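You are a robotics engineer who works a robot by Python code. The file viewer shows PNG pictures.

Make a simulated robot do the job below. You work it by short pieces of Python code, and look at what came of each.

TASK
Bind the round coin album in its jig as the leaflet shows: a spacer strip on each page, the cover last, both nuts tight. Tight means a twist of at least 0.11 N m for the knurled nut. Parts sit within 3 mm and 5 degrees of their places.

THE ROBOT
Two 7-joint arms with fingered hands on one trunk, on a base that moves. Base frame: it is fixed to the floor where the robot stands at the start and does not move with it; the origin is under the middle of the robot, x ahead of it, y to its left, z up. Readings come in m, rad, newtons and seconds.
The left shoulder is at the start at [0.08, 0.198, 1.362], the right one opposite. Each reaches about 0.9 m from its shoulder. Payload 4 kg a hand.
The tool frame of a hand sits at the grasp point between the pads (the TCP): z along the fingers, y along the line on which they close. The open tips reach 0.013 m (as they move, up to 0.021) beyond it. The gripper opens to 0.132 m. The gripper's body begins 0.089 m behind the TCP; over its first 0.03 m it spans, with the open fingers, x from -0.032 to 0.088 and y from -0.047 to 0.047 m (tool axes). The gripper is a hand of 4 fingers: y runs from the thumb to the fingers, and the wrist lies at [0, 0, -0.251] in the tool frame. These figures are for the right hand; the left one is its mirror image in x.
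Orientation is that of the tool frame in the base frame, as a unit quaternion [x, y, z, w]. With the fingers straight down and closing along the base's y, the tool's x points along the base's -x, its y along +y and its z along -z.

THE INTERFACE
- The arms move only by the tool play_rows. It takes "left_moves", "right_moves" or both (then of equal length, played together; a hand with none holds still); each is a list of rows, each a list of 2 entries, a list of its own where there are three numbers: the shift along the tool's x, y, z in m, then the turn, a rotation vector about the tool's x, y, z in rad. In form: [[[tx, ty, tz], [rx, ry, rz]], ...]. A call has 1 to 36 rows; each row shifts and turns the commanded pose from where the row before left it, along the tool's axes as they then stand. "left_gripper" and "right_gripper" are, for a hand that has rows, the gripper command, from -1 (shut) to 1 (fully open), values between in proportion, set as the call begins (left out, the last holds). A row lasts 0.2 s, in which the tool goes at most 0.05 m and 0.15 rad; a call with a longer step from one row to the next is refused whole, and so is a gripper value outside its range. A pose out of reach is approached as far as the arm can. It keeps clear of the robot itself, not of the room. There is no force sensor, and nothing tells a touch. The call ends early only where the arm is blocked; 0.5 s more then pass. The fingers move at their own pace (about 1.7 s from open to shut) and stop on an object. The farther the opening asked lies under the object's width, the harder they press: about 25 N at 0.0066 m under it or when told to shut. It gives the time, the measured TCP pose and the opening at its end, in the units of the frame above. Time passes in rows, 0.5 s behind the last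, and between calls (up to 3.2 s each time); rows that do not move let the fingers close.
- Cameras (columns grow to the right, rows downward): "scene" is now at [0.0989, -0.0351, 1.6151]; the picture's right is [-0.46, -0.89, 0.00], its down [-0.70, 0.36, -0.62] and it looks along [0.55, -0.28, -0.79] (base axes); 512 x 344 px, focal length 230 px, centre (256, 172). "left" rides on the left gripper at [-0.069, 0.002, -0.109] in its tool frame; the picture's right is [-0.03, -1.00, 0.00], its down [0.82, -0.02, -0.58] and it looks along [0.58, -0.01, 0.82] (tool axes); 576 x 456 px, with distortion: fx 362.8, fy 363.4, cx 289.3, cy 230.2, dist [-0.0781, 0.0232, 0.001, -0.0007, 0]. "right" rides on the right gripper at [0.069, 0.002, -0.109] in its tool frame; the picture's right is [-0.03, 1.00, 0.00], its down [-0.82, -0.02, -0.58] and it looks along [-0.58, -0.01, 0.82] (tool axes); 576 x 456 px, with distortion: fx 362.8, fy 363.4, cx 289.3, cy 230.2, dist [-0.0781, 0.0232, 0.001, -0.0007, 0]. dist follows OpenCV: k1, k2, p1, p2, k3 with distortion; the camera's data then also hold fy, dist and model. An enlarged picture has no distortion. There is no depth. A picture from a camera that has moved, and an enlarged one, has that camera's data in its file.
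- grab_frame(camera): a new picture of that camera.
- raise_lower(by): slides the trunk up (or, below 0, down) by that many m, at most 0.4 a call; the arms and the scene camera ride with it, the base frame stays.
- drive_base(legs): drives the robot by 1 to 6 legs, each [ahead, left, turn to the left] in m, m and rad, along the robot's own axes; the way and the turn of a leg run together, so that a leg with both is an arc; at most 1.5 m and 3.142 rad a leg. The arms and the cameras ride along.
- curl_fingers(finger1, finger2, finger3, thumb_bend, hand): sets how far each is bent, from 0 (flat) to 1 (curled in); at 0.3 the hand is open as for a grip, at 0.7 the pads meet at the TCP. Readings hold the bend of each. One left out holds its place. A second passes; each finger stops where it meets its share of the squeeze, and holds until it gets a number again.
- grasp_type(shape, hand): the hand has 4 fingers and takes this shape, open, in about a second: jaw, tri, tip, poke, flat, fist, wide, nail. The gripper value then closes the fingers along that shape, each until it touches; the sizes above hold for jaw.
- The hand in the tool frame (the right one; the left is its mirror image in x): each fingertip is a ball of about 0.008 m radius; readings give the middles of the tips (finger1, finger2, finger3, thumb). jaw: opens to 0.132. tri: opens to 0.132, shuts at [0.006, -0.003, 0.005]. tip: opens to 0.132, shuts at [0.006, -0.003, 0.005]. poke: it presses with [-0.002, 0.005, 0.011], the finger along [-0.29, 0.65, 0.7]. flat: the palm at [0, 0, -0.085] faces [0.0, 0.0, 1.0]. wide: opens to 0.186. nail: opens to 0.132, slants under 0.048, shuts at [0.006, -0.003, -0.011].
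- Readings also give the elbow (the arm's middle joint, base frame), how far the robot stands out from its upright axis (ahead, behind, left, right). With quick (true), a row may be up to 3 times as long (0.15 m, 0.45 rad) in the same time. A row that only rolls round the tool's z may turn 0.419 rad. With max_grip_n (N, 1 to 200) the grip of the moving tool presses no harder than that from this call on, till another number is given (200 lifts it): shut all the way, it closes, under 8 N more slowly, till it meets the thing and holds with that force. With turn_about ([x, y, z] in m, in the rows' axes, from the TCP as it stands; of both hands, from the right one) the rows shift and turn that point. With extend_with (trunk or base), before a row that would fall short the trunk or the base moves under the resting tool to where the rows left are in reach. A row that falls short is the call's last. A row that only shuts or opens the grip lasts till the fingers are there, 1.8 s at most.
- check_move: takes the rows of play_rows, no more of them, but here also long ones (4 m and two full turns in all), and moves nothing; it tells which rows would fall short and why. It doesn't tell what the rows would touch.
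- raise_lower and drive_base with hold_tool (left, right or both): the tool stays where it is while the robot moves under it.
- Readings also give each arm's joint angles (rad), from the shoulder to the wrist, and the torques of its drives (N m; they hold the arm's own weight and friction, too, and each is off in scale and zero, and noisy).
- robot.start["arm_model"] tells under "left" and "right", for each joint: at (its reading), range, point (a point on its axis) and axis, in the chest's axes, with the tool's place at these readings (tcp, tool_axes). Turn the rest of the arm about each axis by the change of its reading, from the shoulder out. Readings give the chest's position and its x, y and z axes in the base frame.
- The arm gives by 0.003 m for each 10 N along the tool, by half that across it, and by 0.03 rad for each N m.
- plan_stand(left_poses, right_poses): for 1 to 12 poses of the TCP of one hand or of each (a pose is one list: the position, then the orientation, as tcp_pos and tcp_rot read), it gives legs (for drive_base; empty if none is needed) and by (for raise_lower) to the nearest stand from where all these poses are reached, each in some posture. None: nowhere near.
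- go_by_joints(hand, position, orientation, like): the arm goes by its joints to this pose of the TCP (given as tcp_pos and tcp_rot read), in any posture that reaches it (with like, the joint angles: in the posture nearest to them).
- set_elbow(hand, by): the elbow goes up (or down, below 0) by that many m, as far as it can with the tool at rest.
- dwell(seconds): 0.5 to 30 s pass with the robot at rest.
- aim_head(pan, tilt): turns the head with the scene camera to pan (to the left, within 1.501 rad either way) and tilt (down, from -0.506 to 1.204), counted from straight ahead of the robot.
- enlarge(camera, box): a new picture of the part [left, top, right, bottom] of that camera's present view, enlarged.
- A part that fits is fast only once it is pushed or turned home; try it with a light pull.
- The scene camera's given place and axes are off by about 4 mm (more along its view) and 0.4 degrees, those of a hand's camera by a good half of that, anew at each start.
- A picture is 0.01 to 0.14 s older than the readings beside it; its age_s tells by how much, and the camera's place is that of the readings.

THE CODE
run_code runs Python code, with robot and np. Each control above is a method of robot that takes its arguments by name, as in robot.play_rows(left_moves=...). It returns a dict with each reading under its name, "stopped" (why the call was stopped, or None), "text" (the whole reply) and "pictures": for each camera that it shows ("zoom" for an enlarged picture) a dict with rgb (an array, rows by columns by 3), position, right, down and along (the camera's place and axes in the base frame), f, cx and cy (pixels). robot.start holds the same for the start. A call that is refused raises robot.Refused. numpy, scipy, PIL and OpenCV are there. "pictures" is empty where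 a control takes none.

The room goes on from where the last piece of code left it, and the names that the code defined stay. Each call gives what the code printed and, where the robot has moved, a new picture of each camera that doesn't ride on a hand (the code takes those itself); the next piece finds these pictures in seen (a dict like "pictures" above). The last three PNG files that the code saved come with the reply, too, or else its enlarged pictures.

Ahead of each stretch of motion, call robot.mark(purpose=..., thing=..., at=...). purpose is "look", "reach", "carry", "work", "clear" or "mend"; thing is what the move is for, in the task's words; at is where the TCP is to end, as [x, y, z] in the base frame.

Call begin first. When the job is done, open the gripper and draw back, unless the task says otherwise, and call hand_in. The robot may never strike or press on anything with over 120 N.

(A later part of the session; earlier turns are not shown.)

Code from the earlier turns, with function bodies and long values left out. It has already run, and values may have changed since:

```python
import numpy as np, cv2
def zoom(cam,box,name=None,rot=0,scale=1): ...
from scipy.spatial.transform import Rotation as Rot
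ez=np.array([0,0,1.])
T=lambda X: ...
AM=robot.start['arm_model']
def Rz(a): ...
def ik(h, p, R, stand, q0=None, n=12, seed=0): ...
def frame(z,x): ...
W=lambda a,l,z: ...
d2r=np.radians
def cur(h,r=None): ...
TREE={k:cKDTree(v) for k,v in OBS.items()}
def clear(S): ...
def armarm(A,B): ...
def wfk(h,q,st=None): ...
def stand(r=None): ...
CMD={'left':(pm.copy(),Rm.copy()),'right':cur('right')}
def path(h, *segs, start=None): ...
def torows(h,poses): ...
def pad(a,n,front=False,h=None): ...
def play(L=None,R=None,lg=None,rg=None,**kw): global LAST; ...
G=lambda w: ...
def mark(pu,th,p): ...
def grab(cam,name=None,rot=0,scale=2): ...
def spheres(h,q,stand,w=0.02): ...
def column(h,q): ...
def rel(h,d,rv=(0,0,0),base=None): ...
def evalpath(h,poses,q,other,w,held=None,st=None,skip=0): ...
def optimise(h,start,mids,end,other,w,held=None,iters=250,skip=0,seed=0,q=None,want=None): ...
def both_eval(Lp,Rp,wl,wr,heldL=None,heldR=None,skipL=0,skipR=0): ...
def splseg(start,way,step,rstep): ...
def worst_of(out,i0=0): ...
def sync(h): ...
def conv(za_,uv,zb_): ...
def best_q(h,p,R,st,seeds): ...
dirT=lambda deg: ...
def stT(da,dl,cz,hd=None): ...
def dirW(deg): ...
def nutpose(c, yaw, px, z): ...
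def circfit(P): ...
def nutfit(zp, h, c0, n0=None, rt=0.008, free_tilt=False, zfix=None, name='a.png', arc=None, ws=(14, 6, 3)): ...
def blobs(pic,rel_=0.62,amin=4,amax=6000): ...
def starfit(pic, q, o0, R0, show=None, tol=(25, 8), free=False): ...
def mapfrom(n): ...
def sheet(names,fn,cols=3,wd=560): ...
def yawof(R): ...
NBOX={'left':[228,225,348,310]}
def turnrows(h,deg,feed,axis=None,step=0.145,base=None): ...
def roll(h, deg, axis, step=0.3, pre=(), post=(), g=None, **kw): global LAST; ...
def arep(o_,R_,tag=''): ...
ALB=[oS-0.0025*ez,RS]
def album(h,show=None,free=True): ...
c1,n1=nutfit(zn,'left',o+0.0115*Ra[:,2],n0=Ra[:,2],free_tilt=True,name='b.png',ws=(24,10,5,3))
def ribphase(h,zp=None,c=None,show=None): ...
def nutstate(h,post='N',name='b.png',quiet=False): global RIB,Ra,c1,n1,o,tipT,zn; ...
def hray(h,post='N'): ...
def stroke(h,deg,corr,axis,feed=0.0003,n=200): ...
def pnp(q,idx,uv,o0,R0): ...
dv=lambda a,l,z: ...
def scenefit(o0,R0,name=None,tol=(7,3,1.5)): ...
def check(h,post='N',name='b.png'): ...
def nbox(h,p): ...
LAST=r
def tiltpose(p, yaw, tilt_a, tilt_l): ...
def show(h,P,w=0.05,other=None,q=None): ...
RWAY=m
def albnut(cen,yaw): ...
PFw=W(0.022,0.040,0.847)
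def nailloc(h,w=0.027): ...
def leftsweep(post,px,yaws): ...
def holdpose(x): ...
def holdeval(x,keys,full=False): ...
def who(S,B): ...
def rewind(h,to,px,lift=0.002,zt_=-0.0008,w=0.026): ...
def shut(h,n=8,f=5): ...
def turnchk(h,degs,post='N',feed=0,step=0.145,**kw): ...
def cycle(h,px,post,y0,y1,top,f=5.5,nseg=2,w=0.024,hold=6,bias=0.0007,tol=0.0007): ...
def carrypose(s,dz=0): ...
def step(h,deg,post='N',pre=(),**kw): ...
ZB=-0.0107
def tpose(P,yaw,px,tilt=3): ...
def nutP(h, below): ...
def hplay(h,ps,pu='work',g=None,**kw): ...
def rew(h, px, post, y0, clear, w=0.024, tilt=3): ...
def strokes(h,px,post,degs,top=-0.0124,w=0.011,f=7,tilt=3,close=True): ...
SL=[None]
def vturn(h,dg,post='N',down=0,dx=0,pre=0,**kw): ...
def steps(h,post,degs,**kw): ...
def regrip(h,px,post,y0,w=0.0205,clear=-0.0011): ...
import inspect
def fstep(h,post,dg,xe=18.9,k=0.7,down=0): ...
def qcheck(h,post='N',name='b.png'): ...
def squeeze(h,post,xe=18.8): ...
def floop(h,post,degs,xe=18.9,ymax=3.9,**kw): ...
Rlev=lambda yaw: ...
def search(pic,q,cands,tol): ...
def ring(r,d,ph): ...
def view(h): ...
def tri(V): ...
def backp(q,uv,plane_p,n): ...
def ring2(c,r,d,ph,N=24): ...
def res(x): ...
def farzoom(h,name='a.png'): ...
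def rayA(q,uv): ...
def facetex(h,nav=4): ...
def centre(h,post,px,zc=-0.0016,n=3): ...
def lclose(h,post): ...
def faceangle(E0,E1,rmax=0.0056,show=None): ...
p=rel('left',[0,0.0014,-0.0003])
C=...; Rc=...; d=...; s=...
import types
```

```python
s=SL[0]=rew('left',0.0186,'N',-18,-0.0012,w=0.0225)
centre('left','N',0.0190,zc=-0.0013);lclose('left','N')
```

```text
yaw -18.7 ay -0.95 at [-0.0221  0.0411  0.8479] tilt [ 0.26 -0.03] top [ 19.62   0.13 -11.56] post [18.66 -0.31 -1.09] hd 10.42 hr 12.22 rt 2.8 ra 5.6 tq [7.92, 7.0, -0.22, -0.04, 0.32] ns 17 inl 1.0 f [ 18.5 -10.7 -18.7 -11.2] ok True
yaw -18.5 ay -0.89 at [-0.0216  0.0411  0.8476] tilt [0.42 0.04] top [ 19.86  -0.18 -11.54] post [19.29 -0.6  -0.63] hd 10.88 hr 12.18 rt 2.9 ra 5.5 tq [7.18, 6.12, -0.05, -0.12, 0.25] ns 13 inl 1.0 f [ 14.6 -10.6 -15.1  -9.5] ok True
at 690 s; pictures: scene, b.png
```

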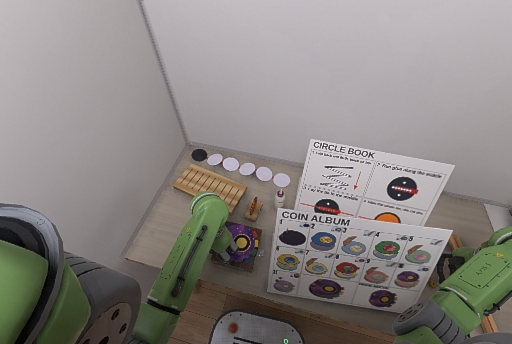

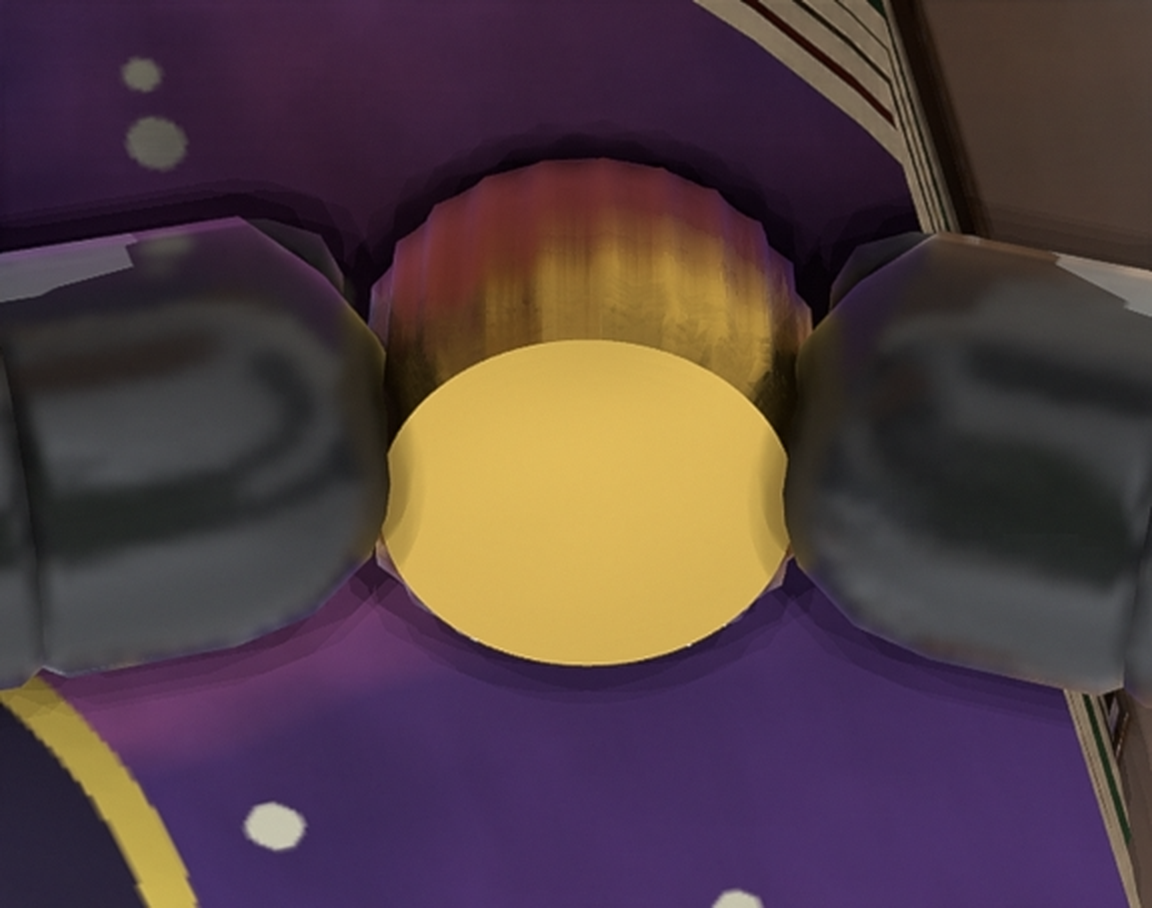

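```python
def twist(h,post,dg,n=1,sh=np.zeros(3),pre=0,g=None,check=True,**kw):
    s0=SL[0];C,Rc=CMD[h];sg=np.sign(c1[0]);c=C+Rc@np.r_[c1[0]-sg*0.0005,c1[1],ZB]
    ps=[(C+sh*0.5,Rc)]*pre+[(c+Rz(-d2r(dg)*k/n)@(C-c)+sh,Rz(-d2r(dg)*k/n)@Rc) for k in range(1,n+1)]
    hplay(h,ps,'work',g,quick=bool(abs(d2r(dg))/n>0.148),**kw)
    if check:
        s=SL[0]=qcheck(h,post);print('   nut advanced (mod 15)',round((s['ra']-s0['ra']+2.5)%15-2.5,1),'album',round(s0['ay']-s['ay'],1),'of',dg);return s
Rc=CMD['left'][1]
s=twist('left','N',11,1,dv(0.0012,0.0004,-0.0003),pre=1,g=G(0.004),max_grip_n=16)
```

```text
yaw -29.4 ay -4.33 at [-0.0193  0.0421  0.8476] tilt [ 0.48 -0.05] top [ 19.55  -0.28 -12.35] post [18.6  -0.62 -1.77] hd 10.53 hr 12.28 rt 10.5 ra 5.6 tq [7.51, 6.51, 0.13, 0.03, 0.16] ns 12 inl 0.91 f [ 13.5 -10.6 -15.2 -10.5] ok True
   nut advanced (mod 15) 0.1 album 3.4 of 11
at 691 s; pictures: scene, b.png
```

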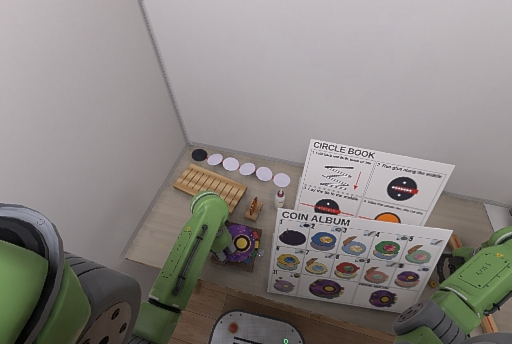

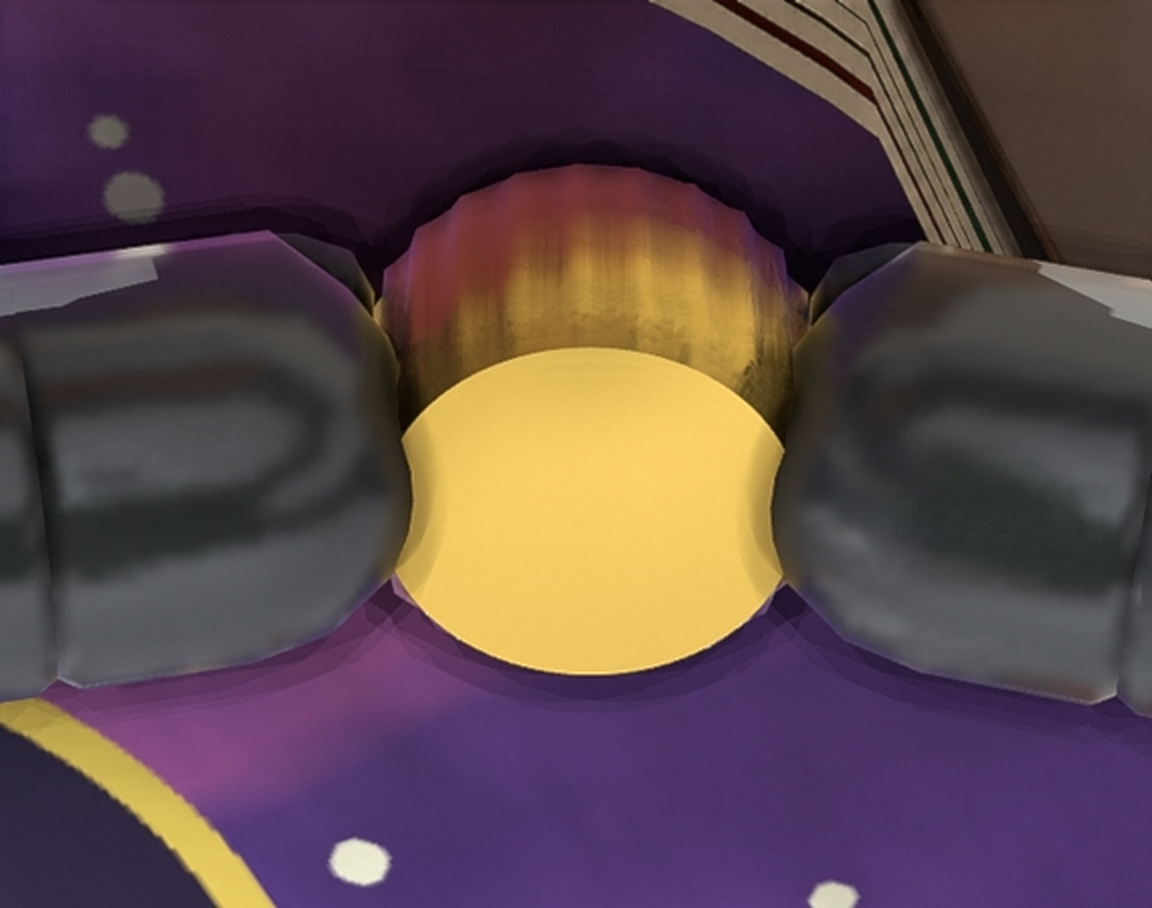

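```python
s=twist('left','N',11,1,dv(0.0002,-0.0001,-0.0007));print(LAST['left_bend'],LAST['left_grip_width'],LAST['left_fingertips'])
```

```text
yaw -40.4 ay -4.71 at [-0.0203  0.0419  0.8459] tilt [ 0.35 -0.06] top [ 18.94  -0.24 -12.45] post [18.07 -0.43 -1.69] hd 10.71 hr 12.34 rt 14.9 ra 5.6 tq [7.89, 6.8, 0.07, 0.16, 0.13] ns 9 inl 0.89 f [ 13.5 -10.6 -14.3 -11.2] ok True
   nut advanced (mod 15) 0.0 album 0.4 of 11
[0.77, 0.72, 0.72, 0.9] 0.0071 [[-0.0181, 0.0044, -0.0153], [0.0178, 0.0135, -0.0106], [0.0182, -0.0143, -0.0112], [-0.0197, -0.0071, -0.0145]]
at 692 s; pictures: scene, b.png
```

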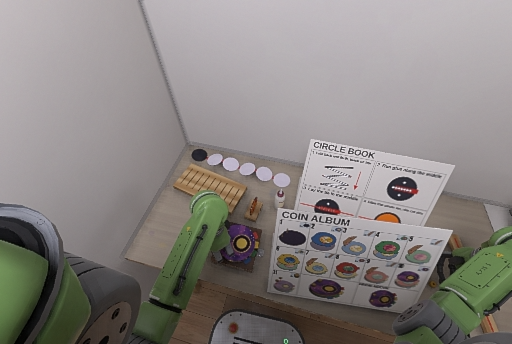

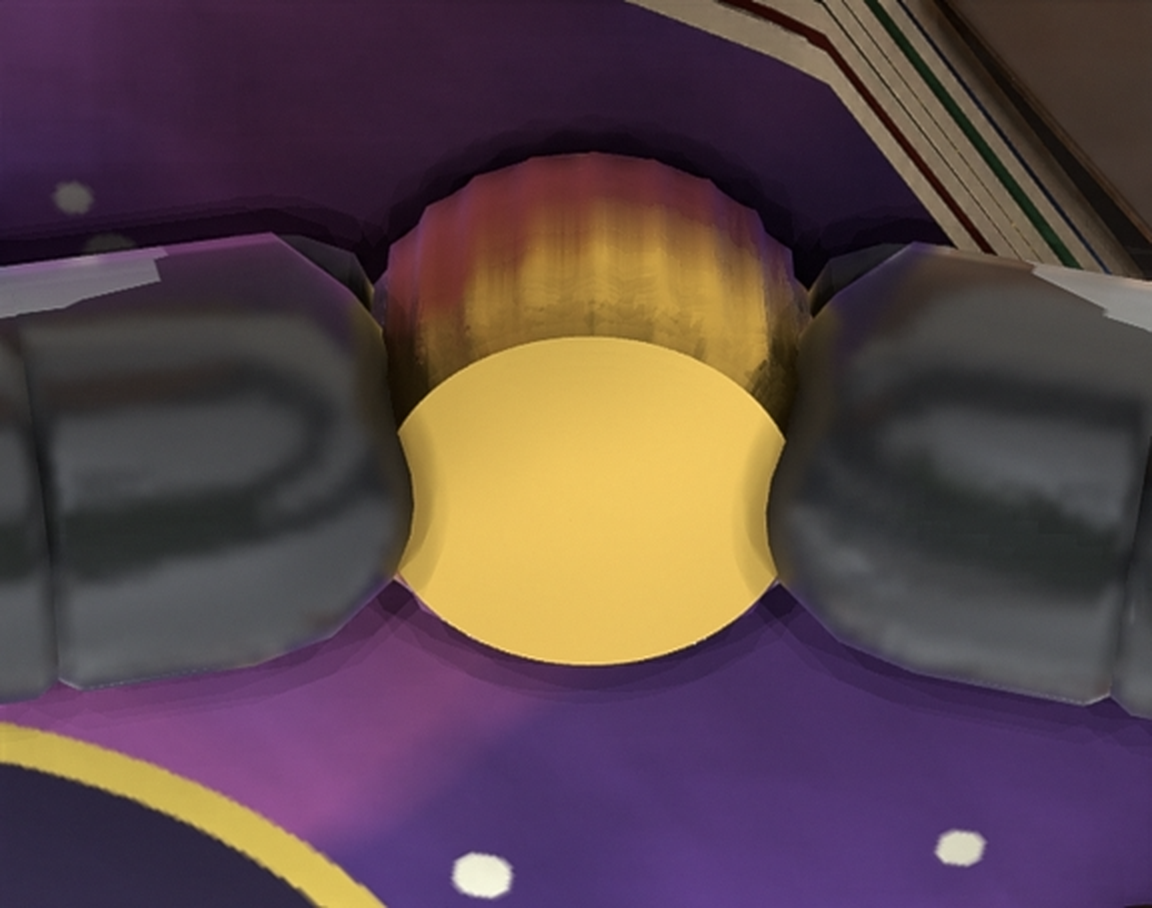

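```python
s=twist('left','N',11,1,dv(0,0,-0.0005),pre=1,g=-1,max_grip_n=200);print(LAST['left_bend'],LAST['left_grip_width'],LAST['left_fingertips'])
if not s['ok'] or abs(s['top'][0]-18.8)>1.6 or np.abs(s['tilt']).max()>1.1:
    hplay('left',[CMD['left']]*2,'work',G(0.0225),max_grip_n=200);SL[0]=qcheck('left','N')
```

```text
yaw -51.2 ay -5.32 at [-0.0207  0.0418  0.8465] tilt [ 0.39 -0.16] top [ 19.98  -0.35 -13.53] post [18.93 -0.34 -2.95] hd 10.52 hr 12.34 rt 5.7 ra 6.6 tq [7.03, 6.05, 0.26, -0.35, -0.09] ns 10 inl 0.9 f [ 13.5 -10.6 -14.3 -11.2] ok True
   nut advanced (mod 15) 1.0 album 0.6 of 11
[0.77, 0.72, 0.72, 0.9] 0.007 [[-0.0181, 0.0044, -0.0153], [0.0178, 0.0135, -0.0106], [0.0182, -0.0143, -0.0112], [-0.0182, -0.007, -0.0151]]
at 698 s; pictures: scene, b.png
```

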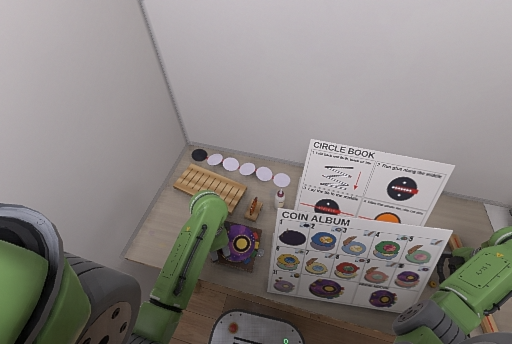

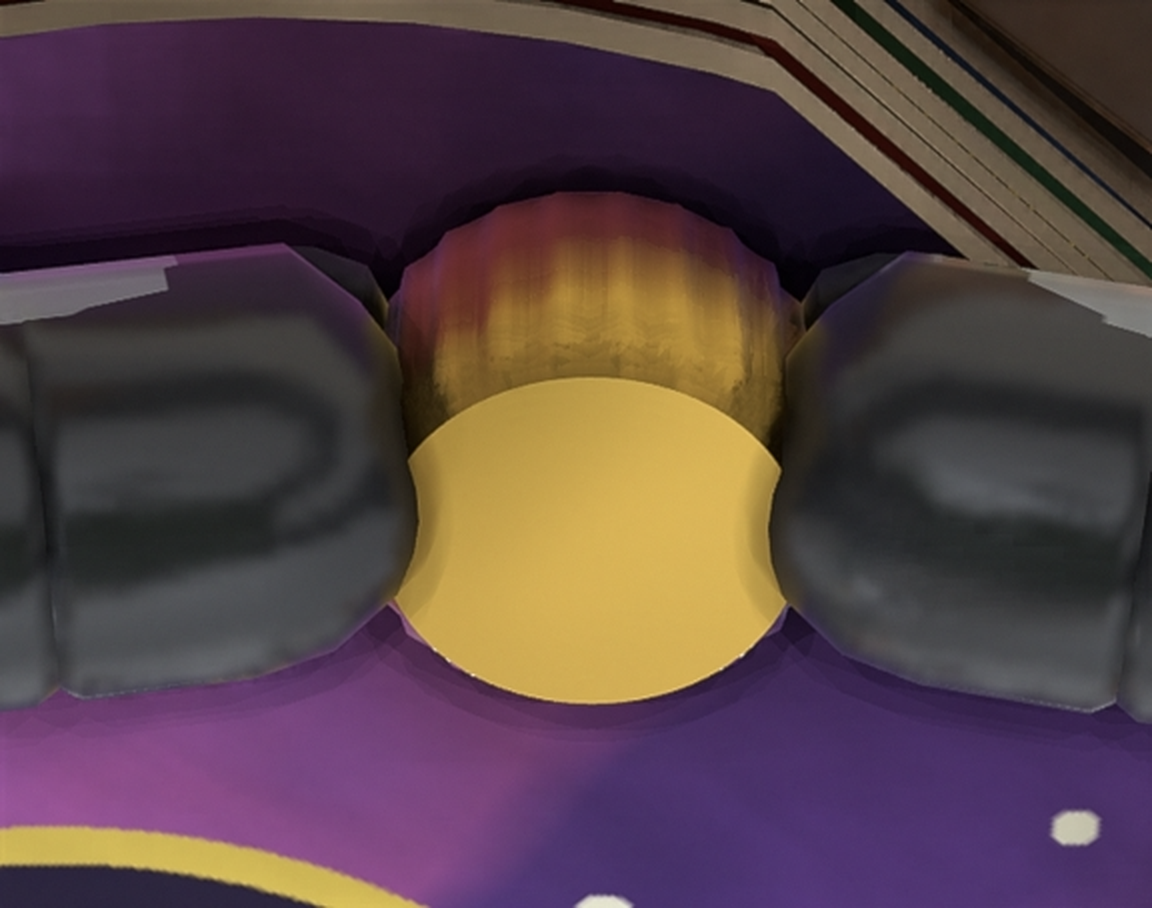

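```python
Rc=CMD['left'][1]
twist('left','N',6,1,0.0004*Rc[:,0],check=False);tq1=LAST['left_joint torques'];z1=zoom('left',NBOX['left'],'a.png',0,2)
hplay('left',[CMD['left']]*2,'clear',G(0.024),max_grip_n=200);print(tq1);s=SL[0]=qcheck('left','N')
zoom('scene',[205,215,275,275],'s.png',0,2)
```

```text
[-1.2, 1.45, 7.32, 6.6, 0.88, 0.34, -0.11]
yaw -57.4 ay -4.62 at [-0.021   0.0406  0.8481] tilt [0.12 0.16] top [ 18.55  -0.21 -13.33] post [17.45 -0.09 -3.07] hd 10.19 hr 12.23 rt 3.8 ra 11.6 tq [7.42, 6.35, -0.13, -0.12, 0.18] ns 14 inl 0.98 f [ 19.2 -10.4 -19.  -11.6] ok True
at 701 s; pictures: scene, a.png, b.png, s.png
```

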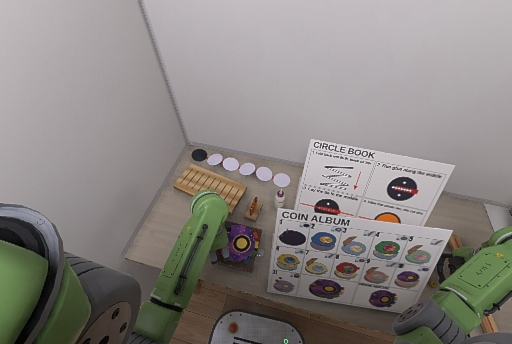

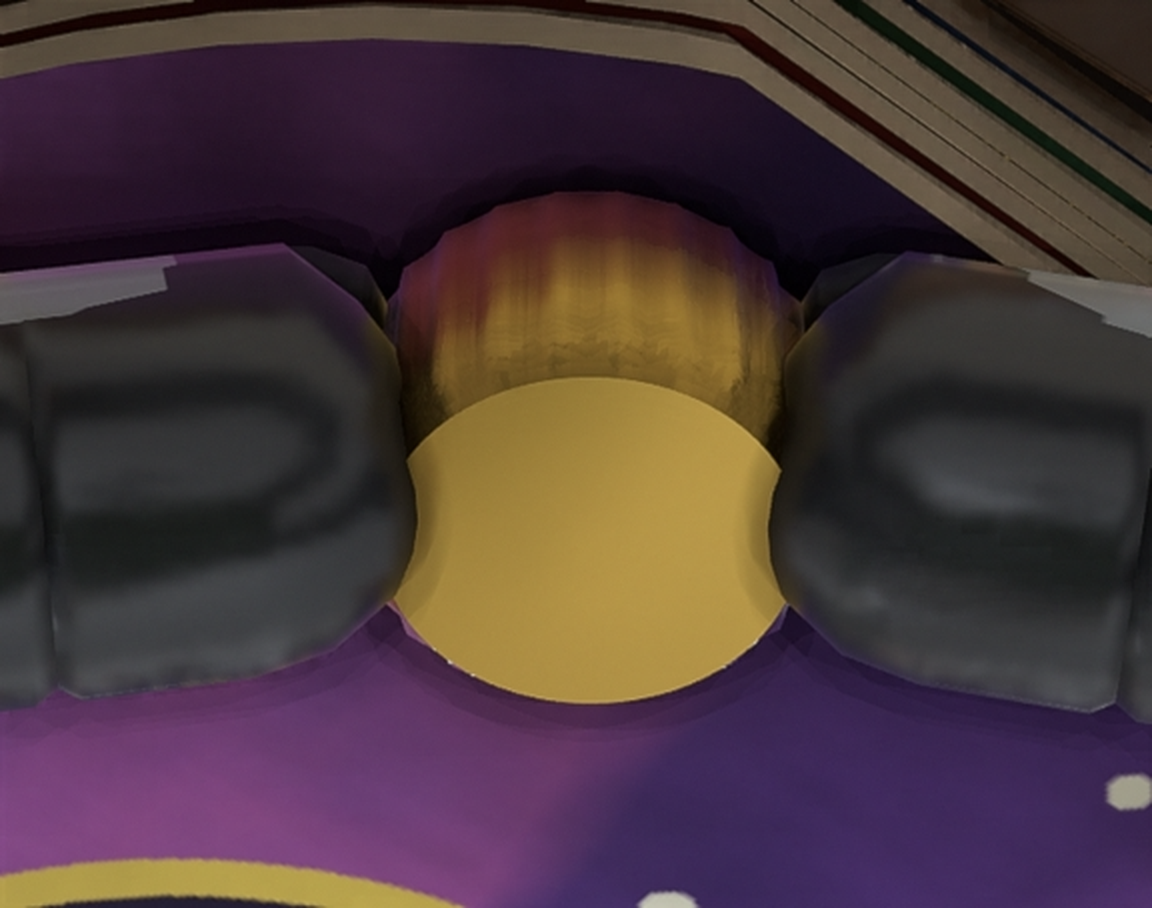

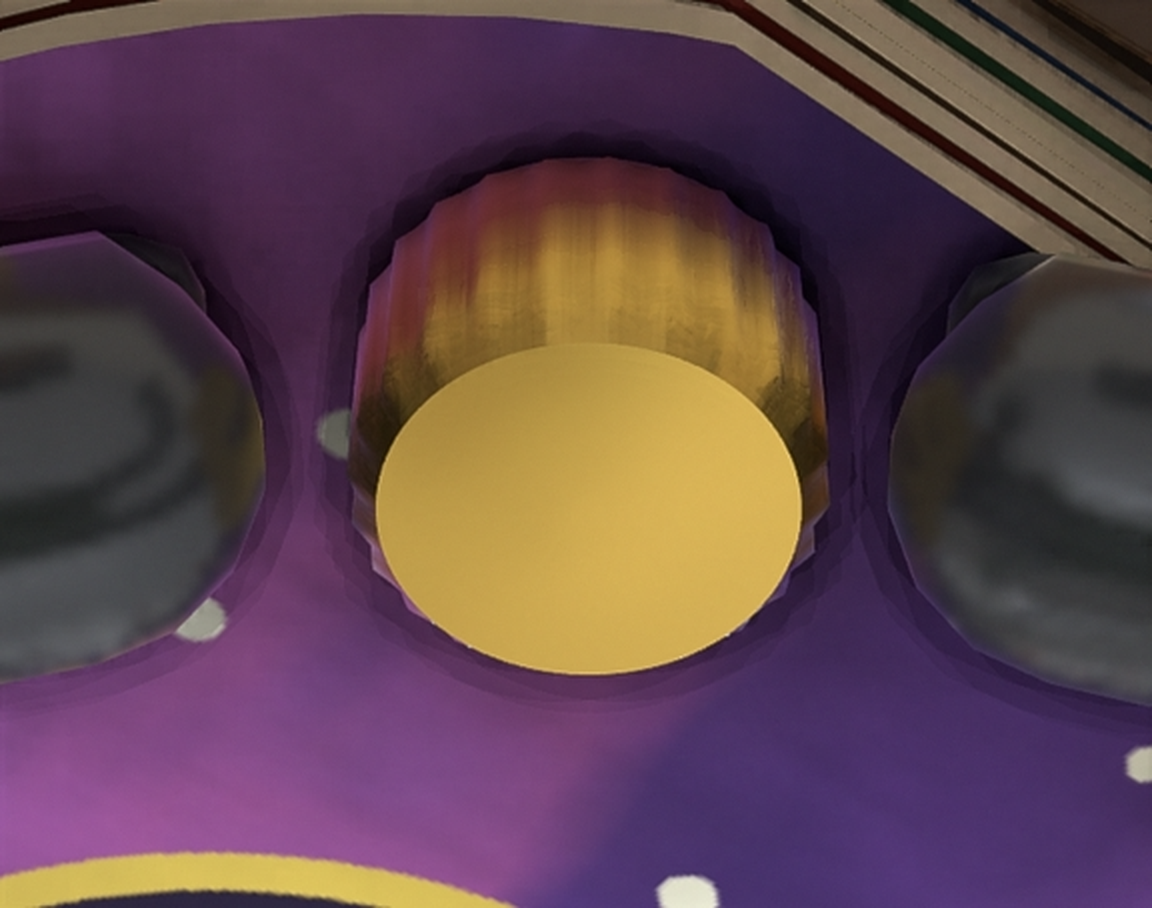

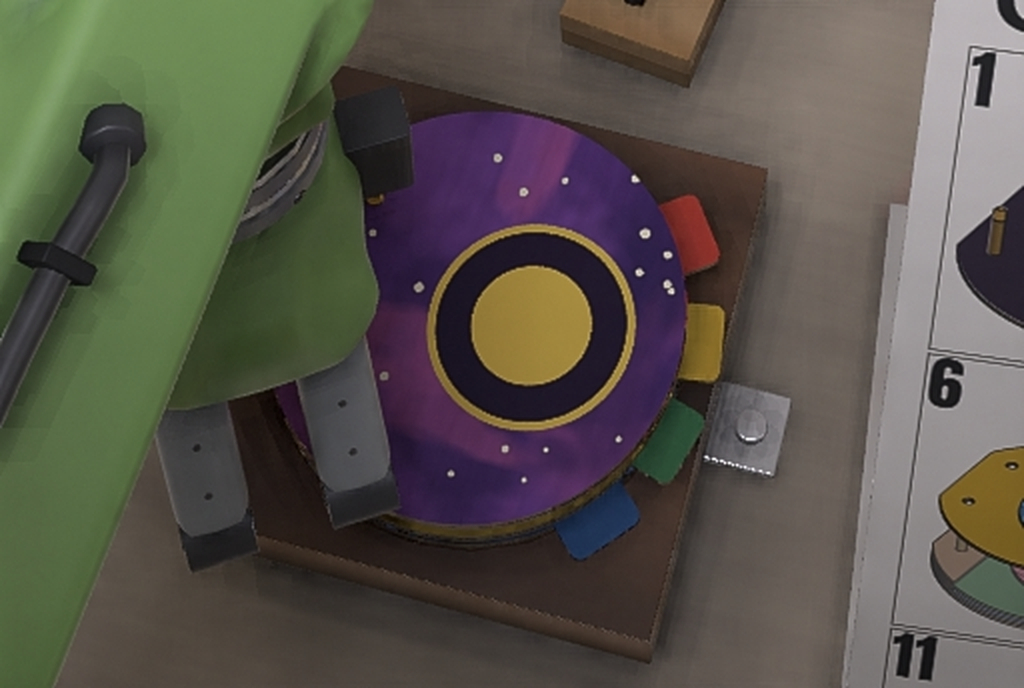

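```python
for k,t_ in TREE.items():
    D=np.array([T(p) for p in t_.data[::max(1,len(t_.data)//3000)]]);print(k,np.round(D.min(0),3),np.round(D.max(0),3))
p=grab('scene','a.png',0,2);z=zoom('scene',[380,190,512,344],'s.png',0,2)
print(AM['right']['range'],LAST['right_joint angles'])
```

```text
leaf [-0.111 -0.55   0.8  ] [ 0.088 -0.112  1.059]
wall [-0.9   0.36  0.7 ] [0.45 0.36 1.6 ]
table [-0.125 -0.934  0.8  ] [0.425 0.366 0.8  ]
jig [-0.07  -0.07   0.825] [0.07  0.07  0.853]
coin [ 0.1   -0.039  0.82 ] [ 0.159 -0.027  0.882]
bottle [ 0.165 -0.12   0.8  ] [ 0.165 -0.09   0.91 ]
rack [0.106 0.031 0.825] [0.286 0.32  0.825]
book [ 0.286 -0.053  0.801] [0.369 0.168 0.815]
leaf2 [ 0.2  -0.55  0.8 ] [ 0.35 -0.12  1.06]
[[-1.8675, 1.8675], [-1.15192, 2.16421], [-0.45379, 1.65806], [0.03491, 2.56563], [-2.86234, 2.86234], [-2.86234, 2.86234], [-3.00197, 3.00197]] [0.82, 0.024, 0.71, 0.984, 2.41, 2.126, -1.506]
at 704 s; pictures: a.png, s.png
```

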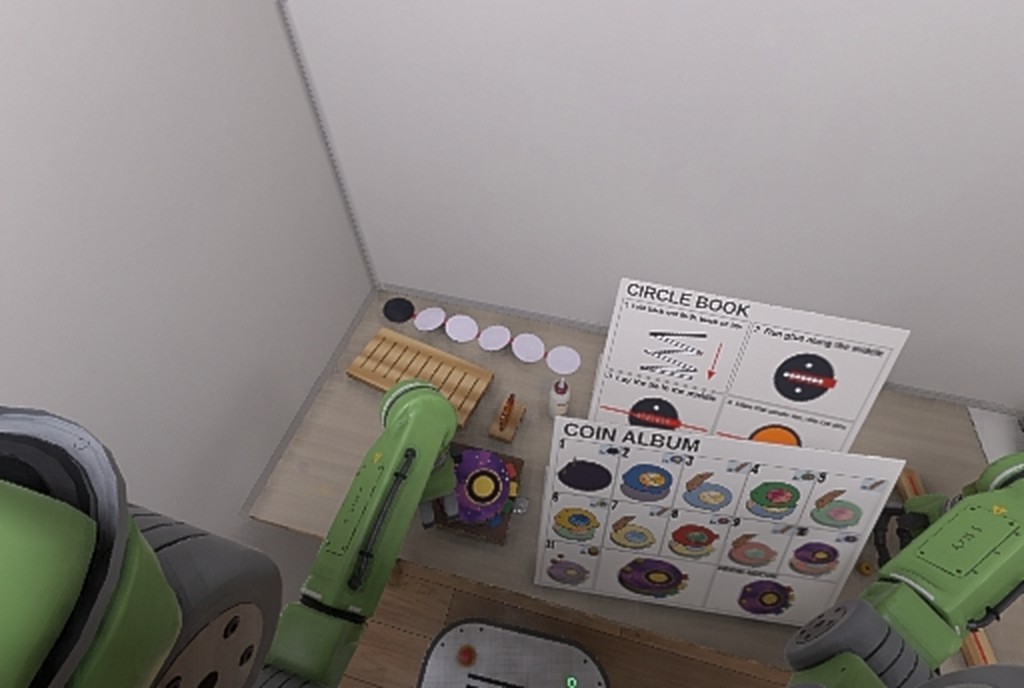

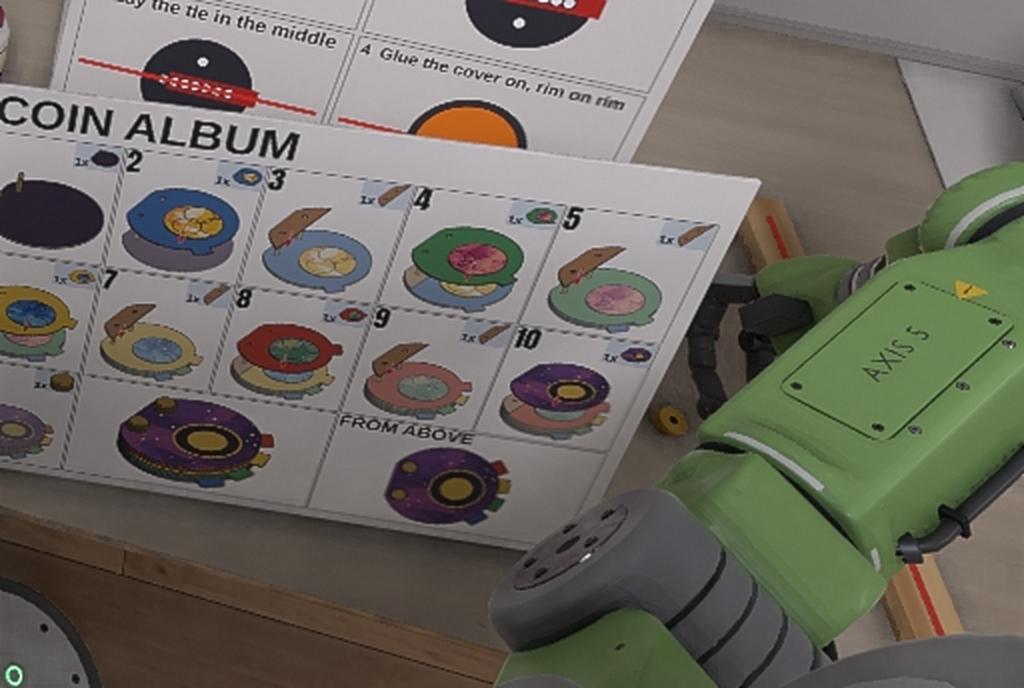

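```python
st=stand()
def rsweep(yaws,z=0.848):
    q=None;out=[];qs_=[]
    for y in yaws:
        p,R=tpose(np.r_[PFw[:2],z+0.0107],y,-0.018)
        if q is None:
            s=ik('right',p,R,st,n=30);print([np.round(x[0],2) for x in s][:6]);q=min((x[0] for x in s),key=lambda q:abs(q[5]-2.1)+abs(q[4]-2.4))
        q=ik('right',p,R,st,q0=q)[0][0];S=spheres('right',q,st,0.03)[:30];L_=nailloc('right');out.append(np.vstack([S,np.c_[p+L_[:,:3]@R.T,L_[:,3]]]));qs_.append(q)
        print(y,np.round(q,2),{k:v for k,v in clear(out[-1]).items() if v<0.04},round(column('right',q),3))
    return np.vstack(out),qs_
SR,qsR=rsweep([60,40,20,0,-20,-40,-55])
C,Rc=CMD['left'];print(T(C))
for tgt,y in [((-0.04,0.21,0.97),-40),((-0.06,0.22,0.95),-40),((-0.02,0.23,0.95),-40),((-0.09,0.20,0.93),-45)]:
    way=[(C+0.02*ez,Rc),(C+dv(0,0.02,0.05),Rc),(W(*tgt),frame(-ez,dirW(y)))]
    P=splseg(CMD['left'],way,0.04,0.14);w_,q=evalpath('left',P,np.array(LAST['left_joint angles']),None,0.03);w2,_=evalpath('left',P[-1:],q,SR,0.03)
    print(tgt,len(P),{k:round(float(v),3) for k,v in w_.items() if v<0.05},round(w2['arms'],3))
```

```text
[array([-0.89,  0.07,  0.84,  0.79,  0.68, -2.02,  2.13]), array([-0.89,  0.02,  1.04,  0.56,  0.62, -1.91,  2.07]), array([-0.89,  0.12,  0.69,  0.93,  0.72, -2.09,  2.17]), array([-0.89,  0.08,  0.82,  0.8 ,  2.47,  2.03, -2.36]), array([-0.89,  0.48, -0.11,  1.49,  2.32,  2.28, -2.51]), array([-0.89,  0.29,  0.3 ,  1.25,  0.8 , -2.22,  2.25])]
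60 [-0.89  0.08  0.82  0.8   2.47  2.03 -2.36] {'jig': 0.003} 0.05
40 [-0.88  0.09  0.79  0.84  2.44  2.04 -2.03] {'jig': 0.009} 0.051
20 [-0.88  0.09  0.76  0.87  2.41  2.07 -1.7 ] {'jig': 0.012, 'coin': 0.032} 0.051
0 [-0.88  0.1   0.73  0.9   2.38  2.11 -1.37] {'jig': 0.013, 'coin': 0.037} 0.051
-20 [-0.88  0.1   0.71  0.94  2.35  2.15 -1.05] {'jig': 0.013} 0.051
-40 [-0.88  0.1   0.68  0.97  2.32  2.19 -0.73] {'jig': 0.011} 0.051
-55 [-0.88  0.11  0.66  1.    2.3   2.23 -0.49] {'jig': 0.007} 0.051
[-0.0297  0.0563  0.8482]
(-0.04, 0.21, 0.97) 6 {'jig': 0.022, 'col': -0.05, 'q6': 0.043} 0.075
(-0.06, 0.22, 0.95) 6 {'jig': 0.022, 'col': -0.05} 0.09
(-0.02, 0.23, 0.95) 6 {'jig': 0.024, 'col': -0.05} 0.091
(-0.09, 0.2, 0.93) 6 {'jig': 0.02, 'col': -0.05} 0.084
at 704 s; pictures: none, as the robot has not moved
```

```python
print(column('left',np.array(LAST['left_joint angles'])),LAST['left_joint angles'])
way=[(C+0.02*ez,Rc),(C+dv(0,0.02,0.05),Rc),(W(-0.03,0.22,0.95),frame(-ez,dirW(-45)))]
PLpark=splseg(CMD['left'],way,0.04,0.14);show('left',PLpark,0.03)
print(robot.check_move(left_moves=torows('left',PLpark))['text'][:600])
```

```text
0.02 [-0.098, -1.0, 1.333, 1.337, 0.681, -2.105, -1.805]
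[-0.0297  0.0622  0.8821] [-0.07 -1.07  1.44  1.38  0.75 -2.23 -1.75] {'jig': 0.022, 'col': 0.018}
[-0.0297  0.087   0.9071] [ 0.03 -1.11  1.5   1.41  0.8  -2.31 -1.79] {'col': 0.009}
[-0.0298  0.1174  0.925 ] [ 0.15 -1.11  1.55  1.41  0.85 -2.37 -1.84] {'col': -0.01}
[-0.0298  0.1506  0.9367] [ 0.29 -1.09  1.58  1.38  0.89 -2.41 -1.89] {'col': -0.03}
[-0.0299  0.1851  0.9444] [ 0.42 -1.04  1.61  1.33  0.93 -2.45 -1.94] {'col': -0.046}
[-0.03  0.22  0.95] [ 0.54 -0.96  1.62  1.25  0.96 -2.47 -1.98] {'col': -0.05}
left hand would fall short: row 3, 4, 5, 6 (row 3: the arm would meet the robot's body; short by 0.015 m and 0.017 rad; another posture of the arm reaches the last pose; with extend_with the robot looks for a place from which the rows are in reach)
left fingertips at the last pose, as now bent (base frame): [[0.614, 0.168, 0.957], [0.629, 0.136, 0.957], [0.666, 0.153, 0.957], [0.65, 0.185, 0.957]]
at 708 s; pictures: scene
```

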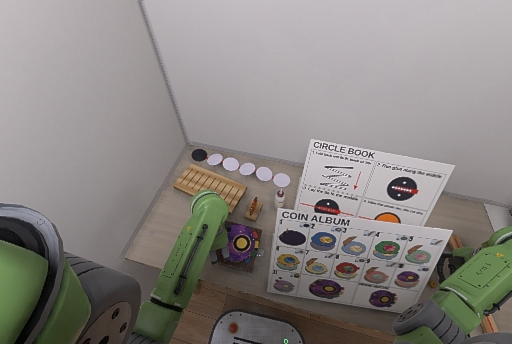

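```python
for tgt,y,ta,tl_ in [((0.06,0.22,0.92),-45,0,0),((0.10,0.22,0.93),-40,15,0),((0.08,0.24,0.95),-40,30,0),((0.04,0.22,0.93),-30,30,-10),((0.12,0.22,0.95),-20,25,5),((0.02,0.2,0.93),-30,20,-20)]:
    way=[(C+0.022*ez,Rc),(C+dv(0.012,0.015,0.048),Rc),tiltpose(W(*tgt),y,ta,tl_)]
    P=splseg(CMD['left'],way,0.04,0.14);w_,q=evalpath('left',P,np.array(LAST['left_joint angles']),None,0.03);w2,_=evalpath('left',P[-1:],q,SR,0.03)
    print(tgt,len(P),{k:round(float(v),3) for k,v in w_.items() if v<0.05},round(w2['arms'],3),robot.check_move(left_moves=torows('left',P))['text'][:90])
```

```text
(0.06, 0.22, 0.92) 6 {'jig': 0.022, 'col': -0.021} 0.037 every row is in reach
left fingertips at the last pose, as now bent (base frame): [[0.699,
(0.1, 0.22, 0.93) 7 {'jig': 0.021, 'col': -0.026} 0.031 every row is in reach
left fingertips at the last pose, as now bent (base frame): [[0.734,
(0.08, 0.24, 0.95) 7 {'jig': 0.022, 'col': -0.05} 0.056 every row is in reach
left fingertips at the last pose, as now bent (base frame): [[0.723,
(0.04, 0.22, 0.93) 8 {'jig': 0.021, 'col': -0.05} 0.052 every row is in reach
left fingertips at the last pose, as now bent (base frame): [[0.677,
(0.12, 0.22, 0.95) 8 {'jig': 0.022, 'col': -0.029} 0.038 every row is in reach
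left fingertips at the last pose, as now bent (base frame): [[0.752,
(0.02, 0.2, 0.93) 8 {'wall': 0.029, 'jig': 0.021, 'col': -0.05} 0.046 every row is in reach
left fingertips at the last pose, as now bent (base frame): [[0.652,
at 712 s; pictures: scene
```

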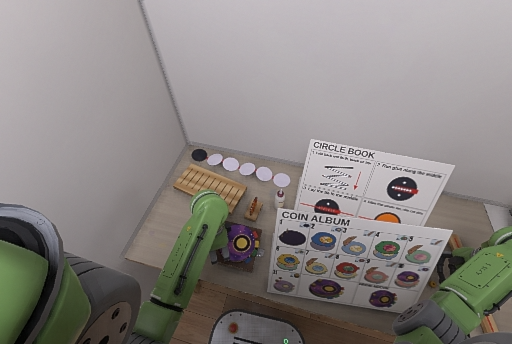

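```python
way=[(C+0.022*ez,Rc),(C+dv(0.012,0.015,0.048),Rc),tiltpose(W(0.08,0.24,0.95),-40,30,0)]
P=[(C+0.012*ez,Rc)]+splseg((C+0.012*ez,Rc),way[1:],0.04,0.14)
mark('clear','knurled nut',P[-1][0]);r=play(L=P)
o_,R_=scenefit(W(-0.023,0.041,0.853),Rlev(-4.5),'s.png')
```

```text
left T [-0.0086  0.0858  0.9096] err mm [-134.  -117.   -40.4] deg [ 14.59  26.5  -11.99] w 0.0244 q [0.023, -0.963, 1.401, 1.436, 0.864, -2.379, -1.747]
STOPPED stopped in row 5 (left hand): the arm was blocked (arm near the robot's body); the commanded pose is now the measured one time: 713.7
left_tcp_pos: [0.6153, 0.0261, 0.9096]
left_tcp_rot: [0.789, -0.615, -0.003, -0.016]
left_grip_width: 0.0244
left_shape: nail
left_bend: [0.68, 0.68, 0.69, 0.53]
left_fingertips: [[-0.018, 0.0208, -0.0119], [0.0176, 0.0192, -0.0104], [0.0175, -0.019, -0.0116], [-0.0176, -0.0202, -0.0121]]
left_joint angles: [0.023, -0.963, 1.401, 1.436, 0.864, -2.379, -1.747]
left_joint torques: [-0.26, 2.09, 7.92, 6.53, -0.1, -0.15, 0.19]
left_elbow: [0.3203, 0.0995, 1.1066]
right_tcp_pos: [0.444, -0.6944, 0.8278]
right_tcp_rot: [-0.58, 0.815, -0.001, 0.001]
right_grip_width: 0.0
right_shape: nail
stars 15 rms 0.13 corr mm [-0.8 -0.1 -1.2] deg [ 0.55 -0.24  2.65]
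scene near post base [-0.0238  0.0406  0.8518] centre [-0.0031 -0.0001  0.8515] yaw -1.85 n (a,l) deg [-0.27 -0.54]
at 714 s; pictures: scene, s.png
```

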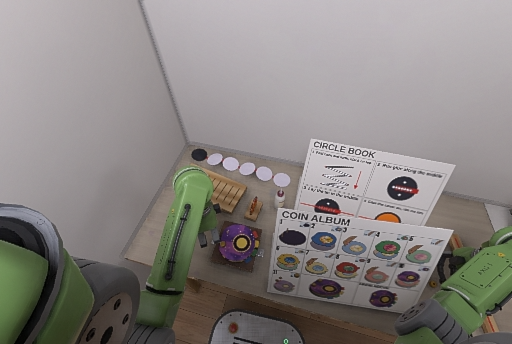

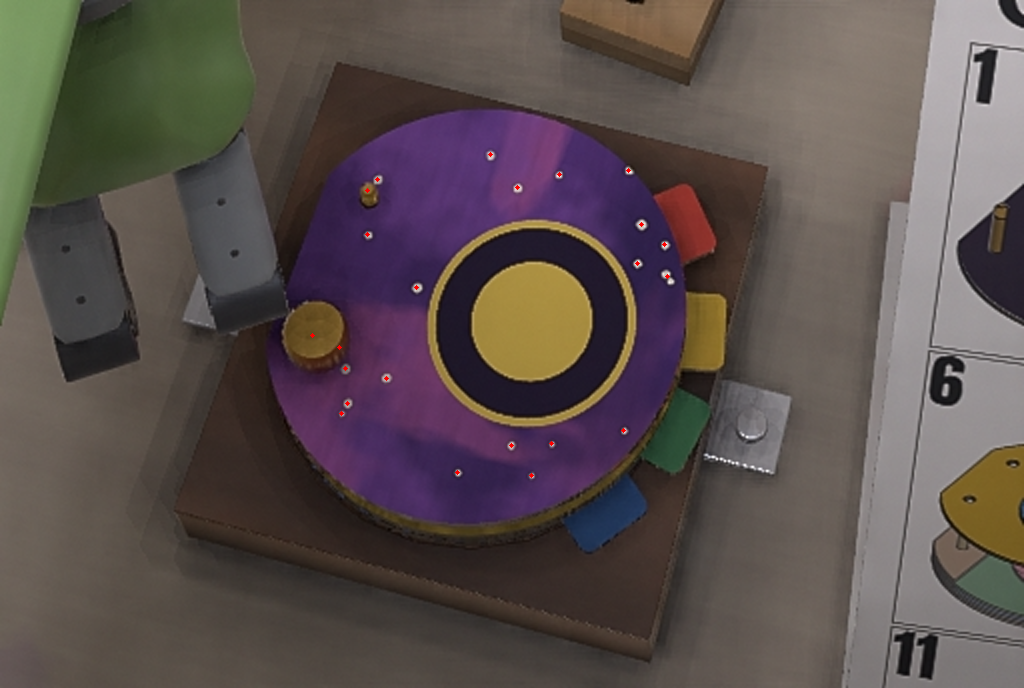

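```python
CMD['left']=sync('left');st=stand();qL=np.array(LAST['left_joint angles']);print(AM['left']['range'])
C,Rc=CMD['left']
for tgt,y in [((0.08,0.22,0.90),-45),((0.16,0.18,0.90),-45),((0.0,0.22,0.90),-45)]:
    s=ik('left',W(*tgt),frame(-ez,dirW(y)),st,n=40)
    s=[x for x in s if x[0][5]<0];s.sort(key=lambda x:x[0][2])
    for q,pts in s[::max(1,len(s)//6)]:
        S=spheres('left',q,st,0.03);print(tgt,np.round(q,2),'col',column('left',q),'arms',armarm(S,SR),{k:v for k,v in clear(S).items() if v<0.06},T(pts[3]))
```

```text
14 rms 0.8839351143209663 d [ 0.1  0.1 -0.1] [-0.03  0.16  0.01]
[[-1.8675, 1.8675], [-1.15192, 2.16421], [-0.45379, 1.65806], [0.03491, 2.56563], [-2.86234, 2.86234], [-2.86234, 2.86234], [-3.00197, 3.00197]]
code11:30: RuntimeWarning: divide by zero encountered in scalar divide
  dq*=min(1,0.4/np.abs(dq).max())
(0.08, 0.22, 0.9) [ 0.38 -0.11  0.67  1.47  1.2  -2.76 -1.59] col 0.033 arms 0.035 {} [-0.1834  0.1001  1.0482]
(0.08, 0.22, 0.9) [ 0.38 -0.15  0.74  1.42  1.15 -2.7  -1.63] col 0.027 arms 0.035 {} [-0.185   0.0994  1.0531]
(0.08, 0.22, 0.9) [ 0.38 -0.16  0.77  1.4   1.14 -2.69 -1.65] col 0.026 arms 0.035 {} [-0.1855  0.0991  1.0548]
(0.08, 0.22, 0.9) [ 0.38 -0.16  0.77  1.4   1.14 -2.69 -1.65] col 0.026 arms 0.035 {} [-0.1855  0.0991  1.055 ]
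(0.08, 0.22, 0.9) [ 0.38 -0.18  0.81  1.36  1.11 -2.65 -1.68] col 0.022 arms 0.035 {} [-0.1866  0.0986  1.0586]
(0.08, 0.22, 0.9) [ 0.38 -0.51  1.58  0.64  0.73 -2.13 -2.05] col -0.017 arms 0.035 {} [-0.1996  0.0927  1.1428]
(0.16, 0.18, 0.9) [ 0.23  0.62 -0.43  1.86  1.25 -2.81 -1.38] col 0.069 arms -0.006 {} [-0.117   0.1025  1.0432]
(0.16, 0.18, 0.9) [ 0.23  0.59 -0.38  1.84  1.26 -2.82 -1.37] col 0.068 arms -0.006 {} [-0.1167  0.1026  1.0424]
(0.16, 0.18, 0.9) [ 0.23  0.18  0.46  1.35  1.1  -2.64 -1.53] col 0.056 arms -0.004 {} [-0.1224  0.101   1.0596]
(0.16, 0.18, 0.9) [ 0.23  0.15  0.52  1.31  1.08 -2.62 -1.55] col 0.055 arms -0.004 {} [-0.1234  0.1007  1.063 ]
(0.16, 0.18, 0.9) [ 0.23  0.14  0.55  1.29  1.07 -2.6  -1.56] col 0.055 arms -0.004 {} [-0.1238  0.1006  1.0645]
(0.16, 0.18, 0.9) [ 0.23  0.05  0.74  1.14  0.99 -2.5  -1.64] col 0.052 arms -0.003 {} [-0.1274  0.0996  1.078 ]
(0.16, 0.18, 0.9) [ 0.23 -0.02  0.91  0.99  0.91 -2.4  -1.72] col 0.048 arms -0.003 {} [-0.1305  0.0987  1.0928]
(0.16, 0.18, 0.9) [ 0.23 -0.15  1.38  0.46  0.71 -2.09 -1.92] col 0.029 arms 0.002 {} [-0.1359  0.0972  1.1497]
(0.16, 0.18, 0.9) [ 0.23 -0.16  1.46  0.35  0.68 -2.03 -1.95] col 0.028 arms 0.004 {} [-0.1357  0.0973  1.1626]
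(0.0, 0.22, 0.9) [ 0.49 -0.41  0.81  1.65  1.25 -2.82 -1.63] col -0.013 arms 0.058 {} [-0.2479  0.0743  1.0431]
(0.0, 0.22, 0.9) [ 0.49 -0.43  0.84  1.62  1.22 -2.78 -1.67] col -0.015 arms 0.059 {} [-0.2488  0.0738  1.046 ]
(0.0, 0.22, 0.9) [ 0.49 -0.44  0.87  1.61  1.2  -2.76 -1.69] col -0.017 arms 0.058 {} [-0.2495  0.0734  1.0482]
(0.0, 0.22, 0.9) [ 0.49 -0.45  0.87  1.6   1.19 -2.75 -1.69] col -0.017 arms 0.058 {} [-0.2496  0.0733  1.0485]
(0.0, 0.22, 0.9) [ 0.49 -0.45  0.88  1.6   1.19 -2.74 -1.7 ] col -0.018 arms 0.058 {} [-0.2499  0.0732  1.0493]
(0.0, 0.22, 0.9) [ 0.49 -0.46  0.89  1.59  1.18 -2.73 -1.71] col -0.019 arms 0.059 {} [-0.2501  0.073   1.0504]
(0.0, 0.22, 0.9) [ 0.49 -0.48  0.94  1.56  1.14 -2.7  -1.74] col -0.022 arms 0.058 {} [-0.2513  0.0724  1.054 ]
(0.0, 0.22, 0.9) [ 0.49 -0.81  1.51  1.1   0.81 -2.26 -2.07] col -0.044 arms 0.058 {} [-0.2633  0.0653  1.1173]
at 714 s; pictures: scene
```

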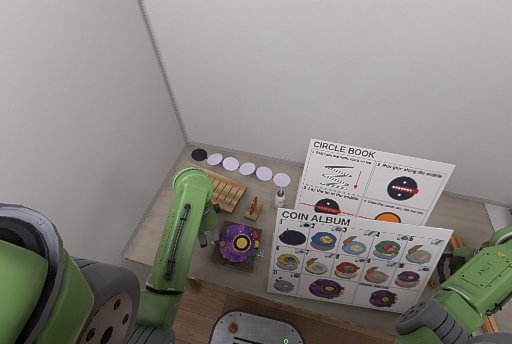

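```python
pk=tiltpose(W(0.10,0.245,0.915),-45,14,0)
s=ik('left',*pk,st,q0=np.array([0.42,-0.15,0.7,1.45,1.1,-2.6,-1.6]));qk=s[0][0];print(np.round(qk,2))
for u in np.linspace(0,1,7):
    q=qL*(1-u)+qk*u;S=spheres('left',q,st,0.03);t_,R_=wfk('left',q,st)[:2] if False else (None,None)
    print(round(u,2),'col',column('left',q),'arms',armarm(S,SR),{k:v for k,v in clear(S).items() if v<0.07},T(S[37,:3]))
```

```text
[ 0.49 -0.12  0.57  1.65  1.05 -2.42 -1.93]
0.0 col 0.01 arms -0.056 {'jig': 0.046} [0.0012 0.1118 0.9068]
0.17 col 0.0 arms -0.047 {'jig': 0.048} [0.0195 0.1296 0.8999]
0.33 col -0.006 arms -0.021 {'jig': 0.06} [0.0385 0.1509 0.8958]
0.5 col -0.009 arms -0.008 {} [0.0573 0.176  0.8947]
0.67 col -0.006 arms 0.004 {} [0.075  0.205  0.8967]
0.83 col 0.009 arms 0.026 {} [0.0907 0.2377 0.9022]
1.0 col 0.03 arms 0.059 {'wall': 0.044} [0.1035 0.2738 0.9113]
at 714 s; pictures: none, as the robot has not moved
```

```python
mark('clear','knurled nut',pk[0])
try:
    r=robot.go_by_joints(hand='left',position=pk[0].tolist(),orientation=Rot.from_matrix(pk[1]).as_quat().tolist(),like=qk.tolist());LAST=r;CMD['left']=pk
    print(r['stopped'],T(cur('left')[0]),r['left_joint angles'],r['time'],r['chest position'])
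except robot.Refused as e:print('refused',e)
```

```text
stopped (left hand): the arm was blocked (arm near the robot's body); the commanded pose is now the measured one [0.01   0.0937 0.9074] [0.079, -0.888, 1.374, 1.393, 0.876, -2.34, -1.81] 714.9 [0.2205, -0.08, 1.3378]
at 715 s; pictures: scene
```

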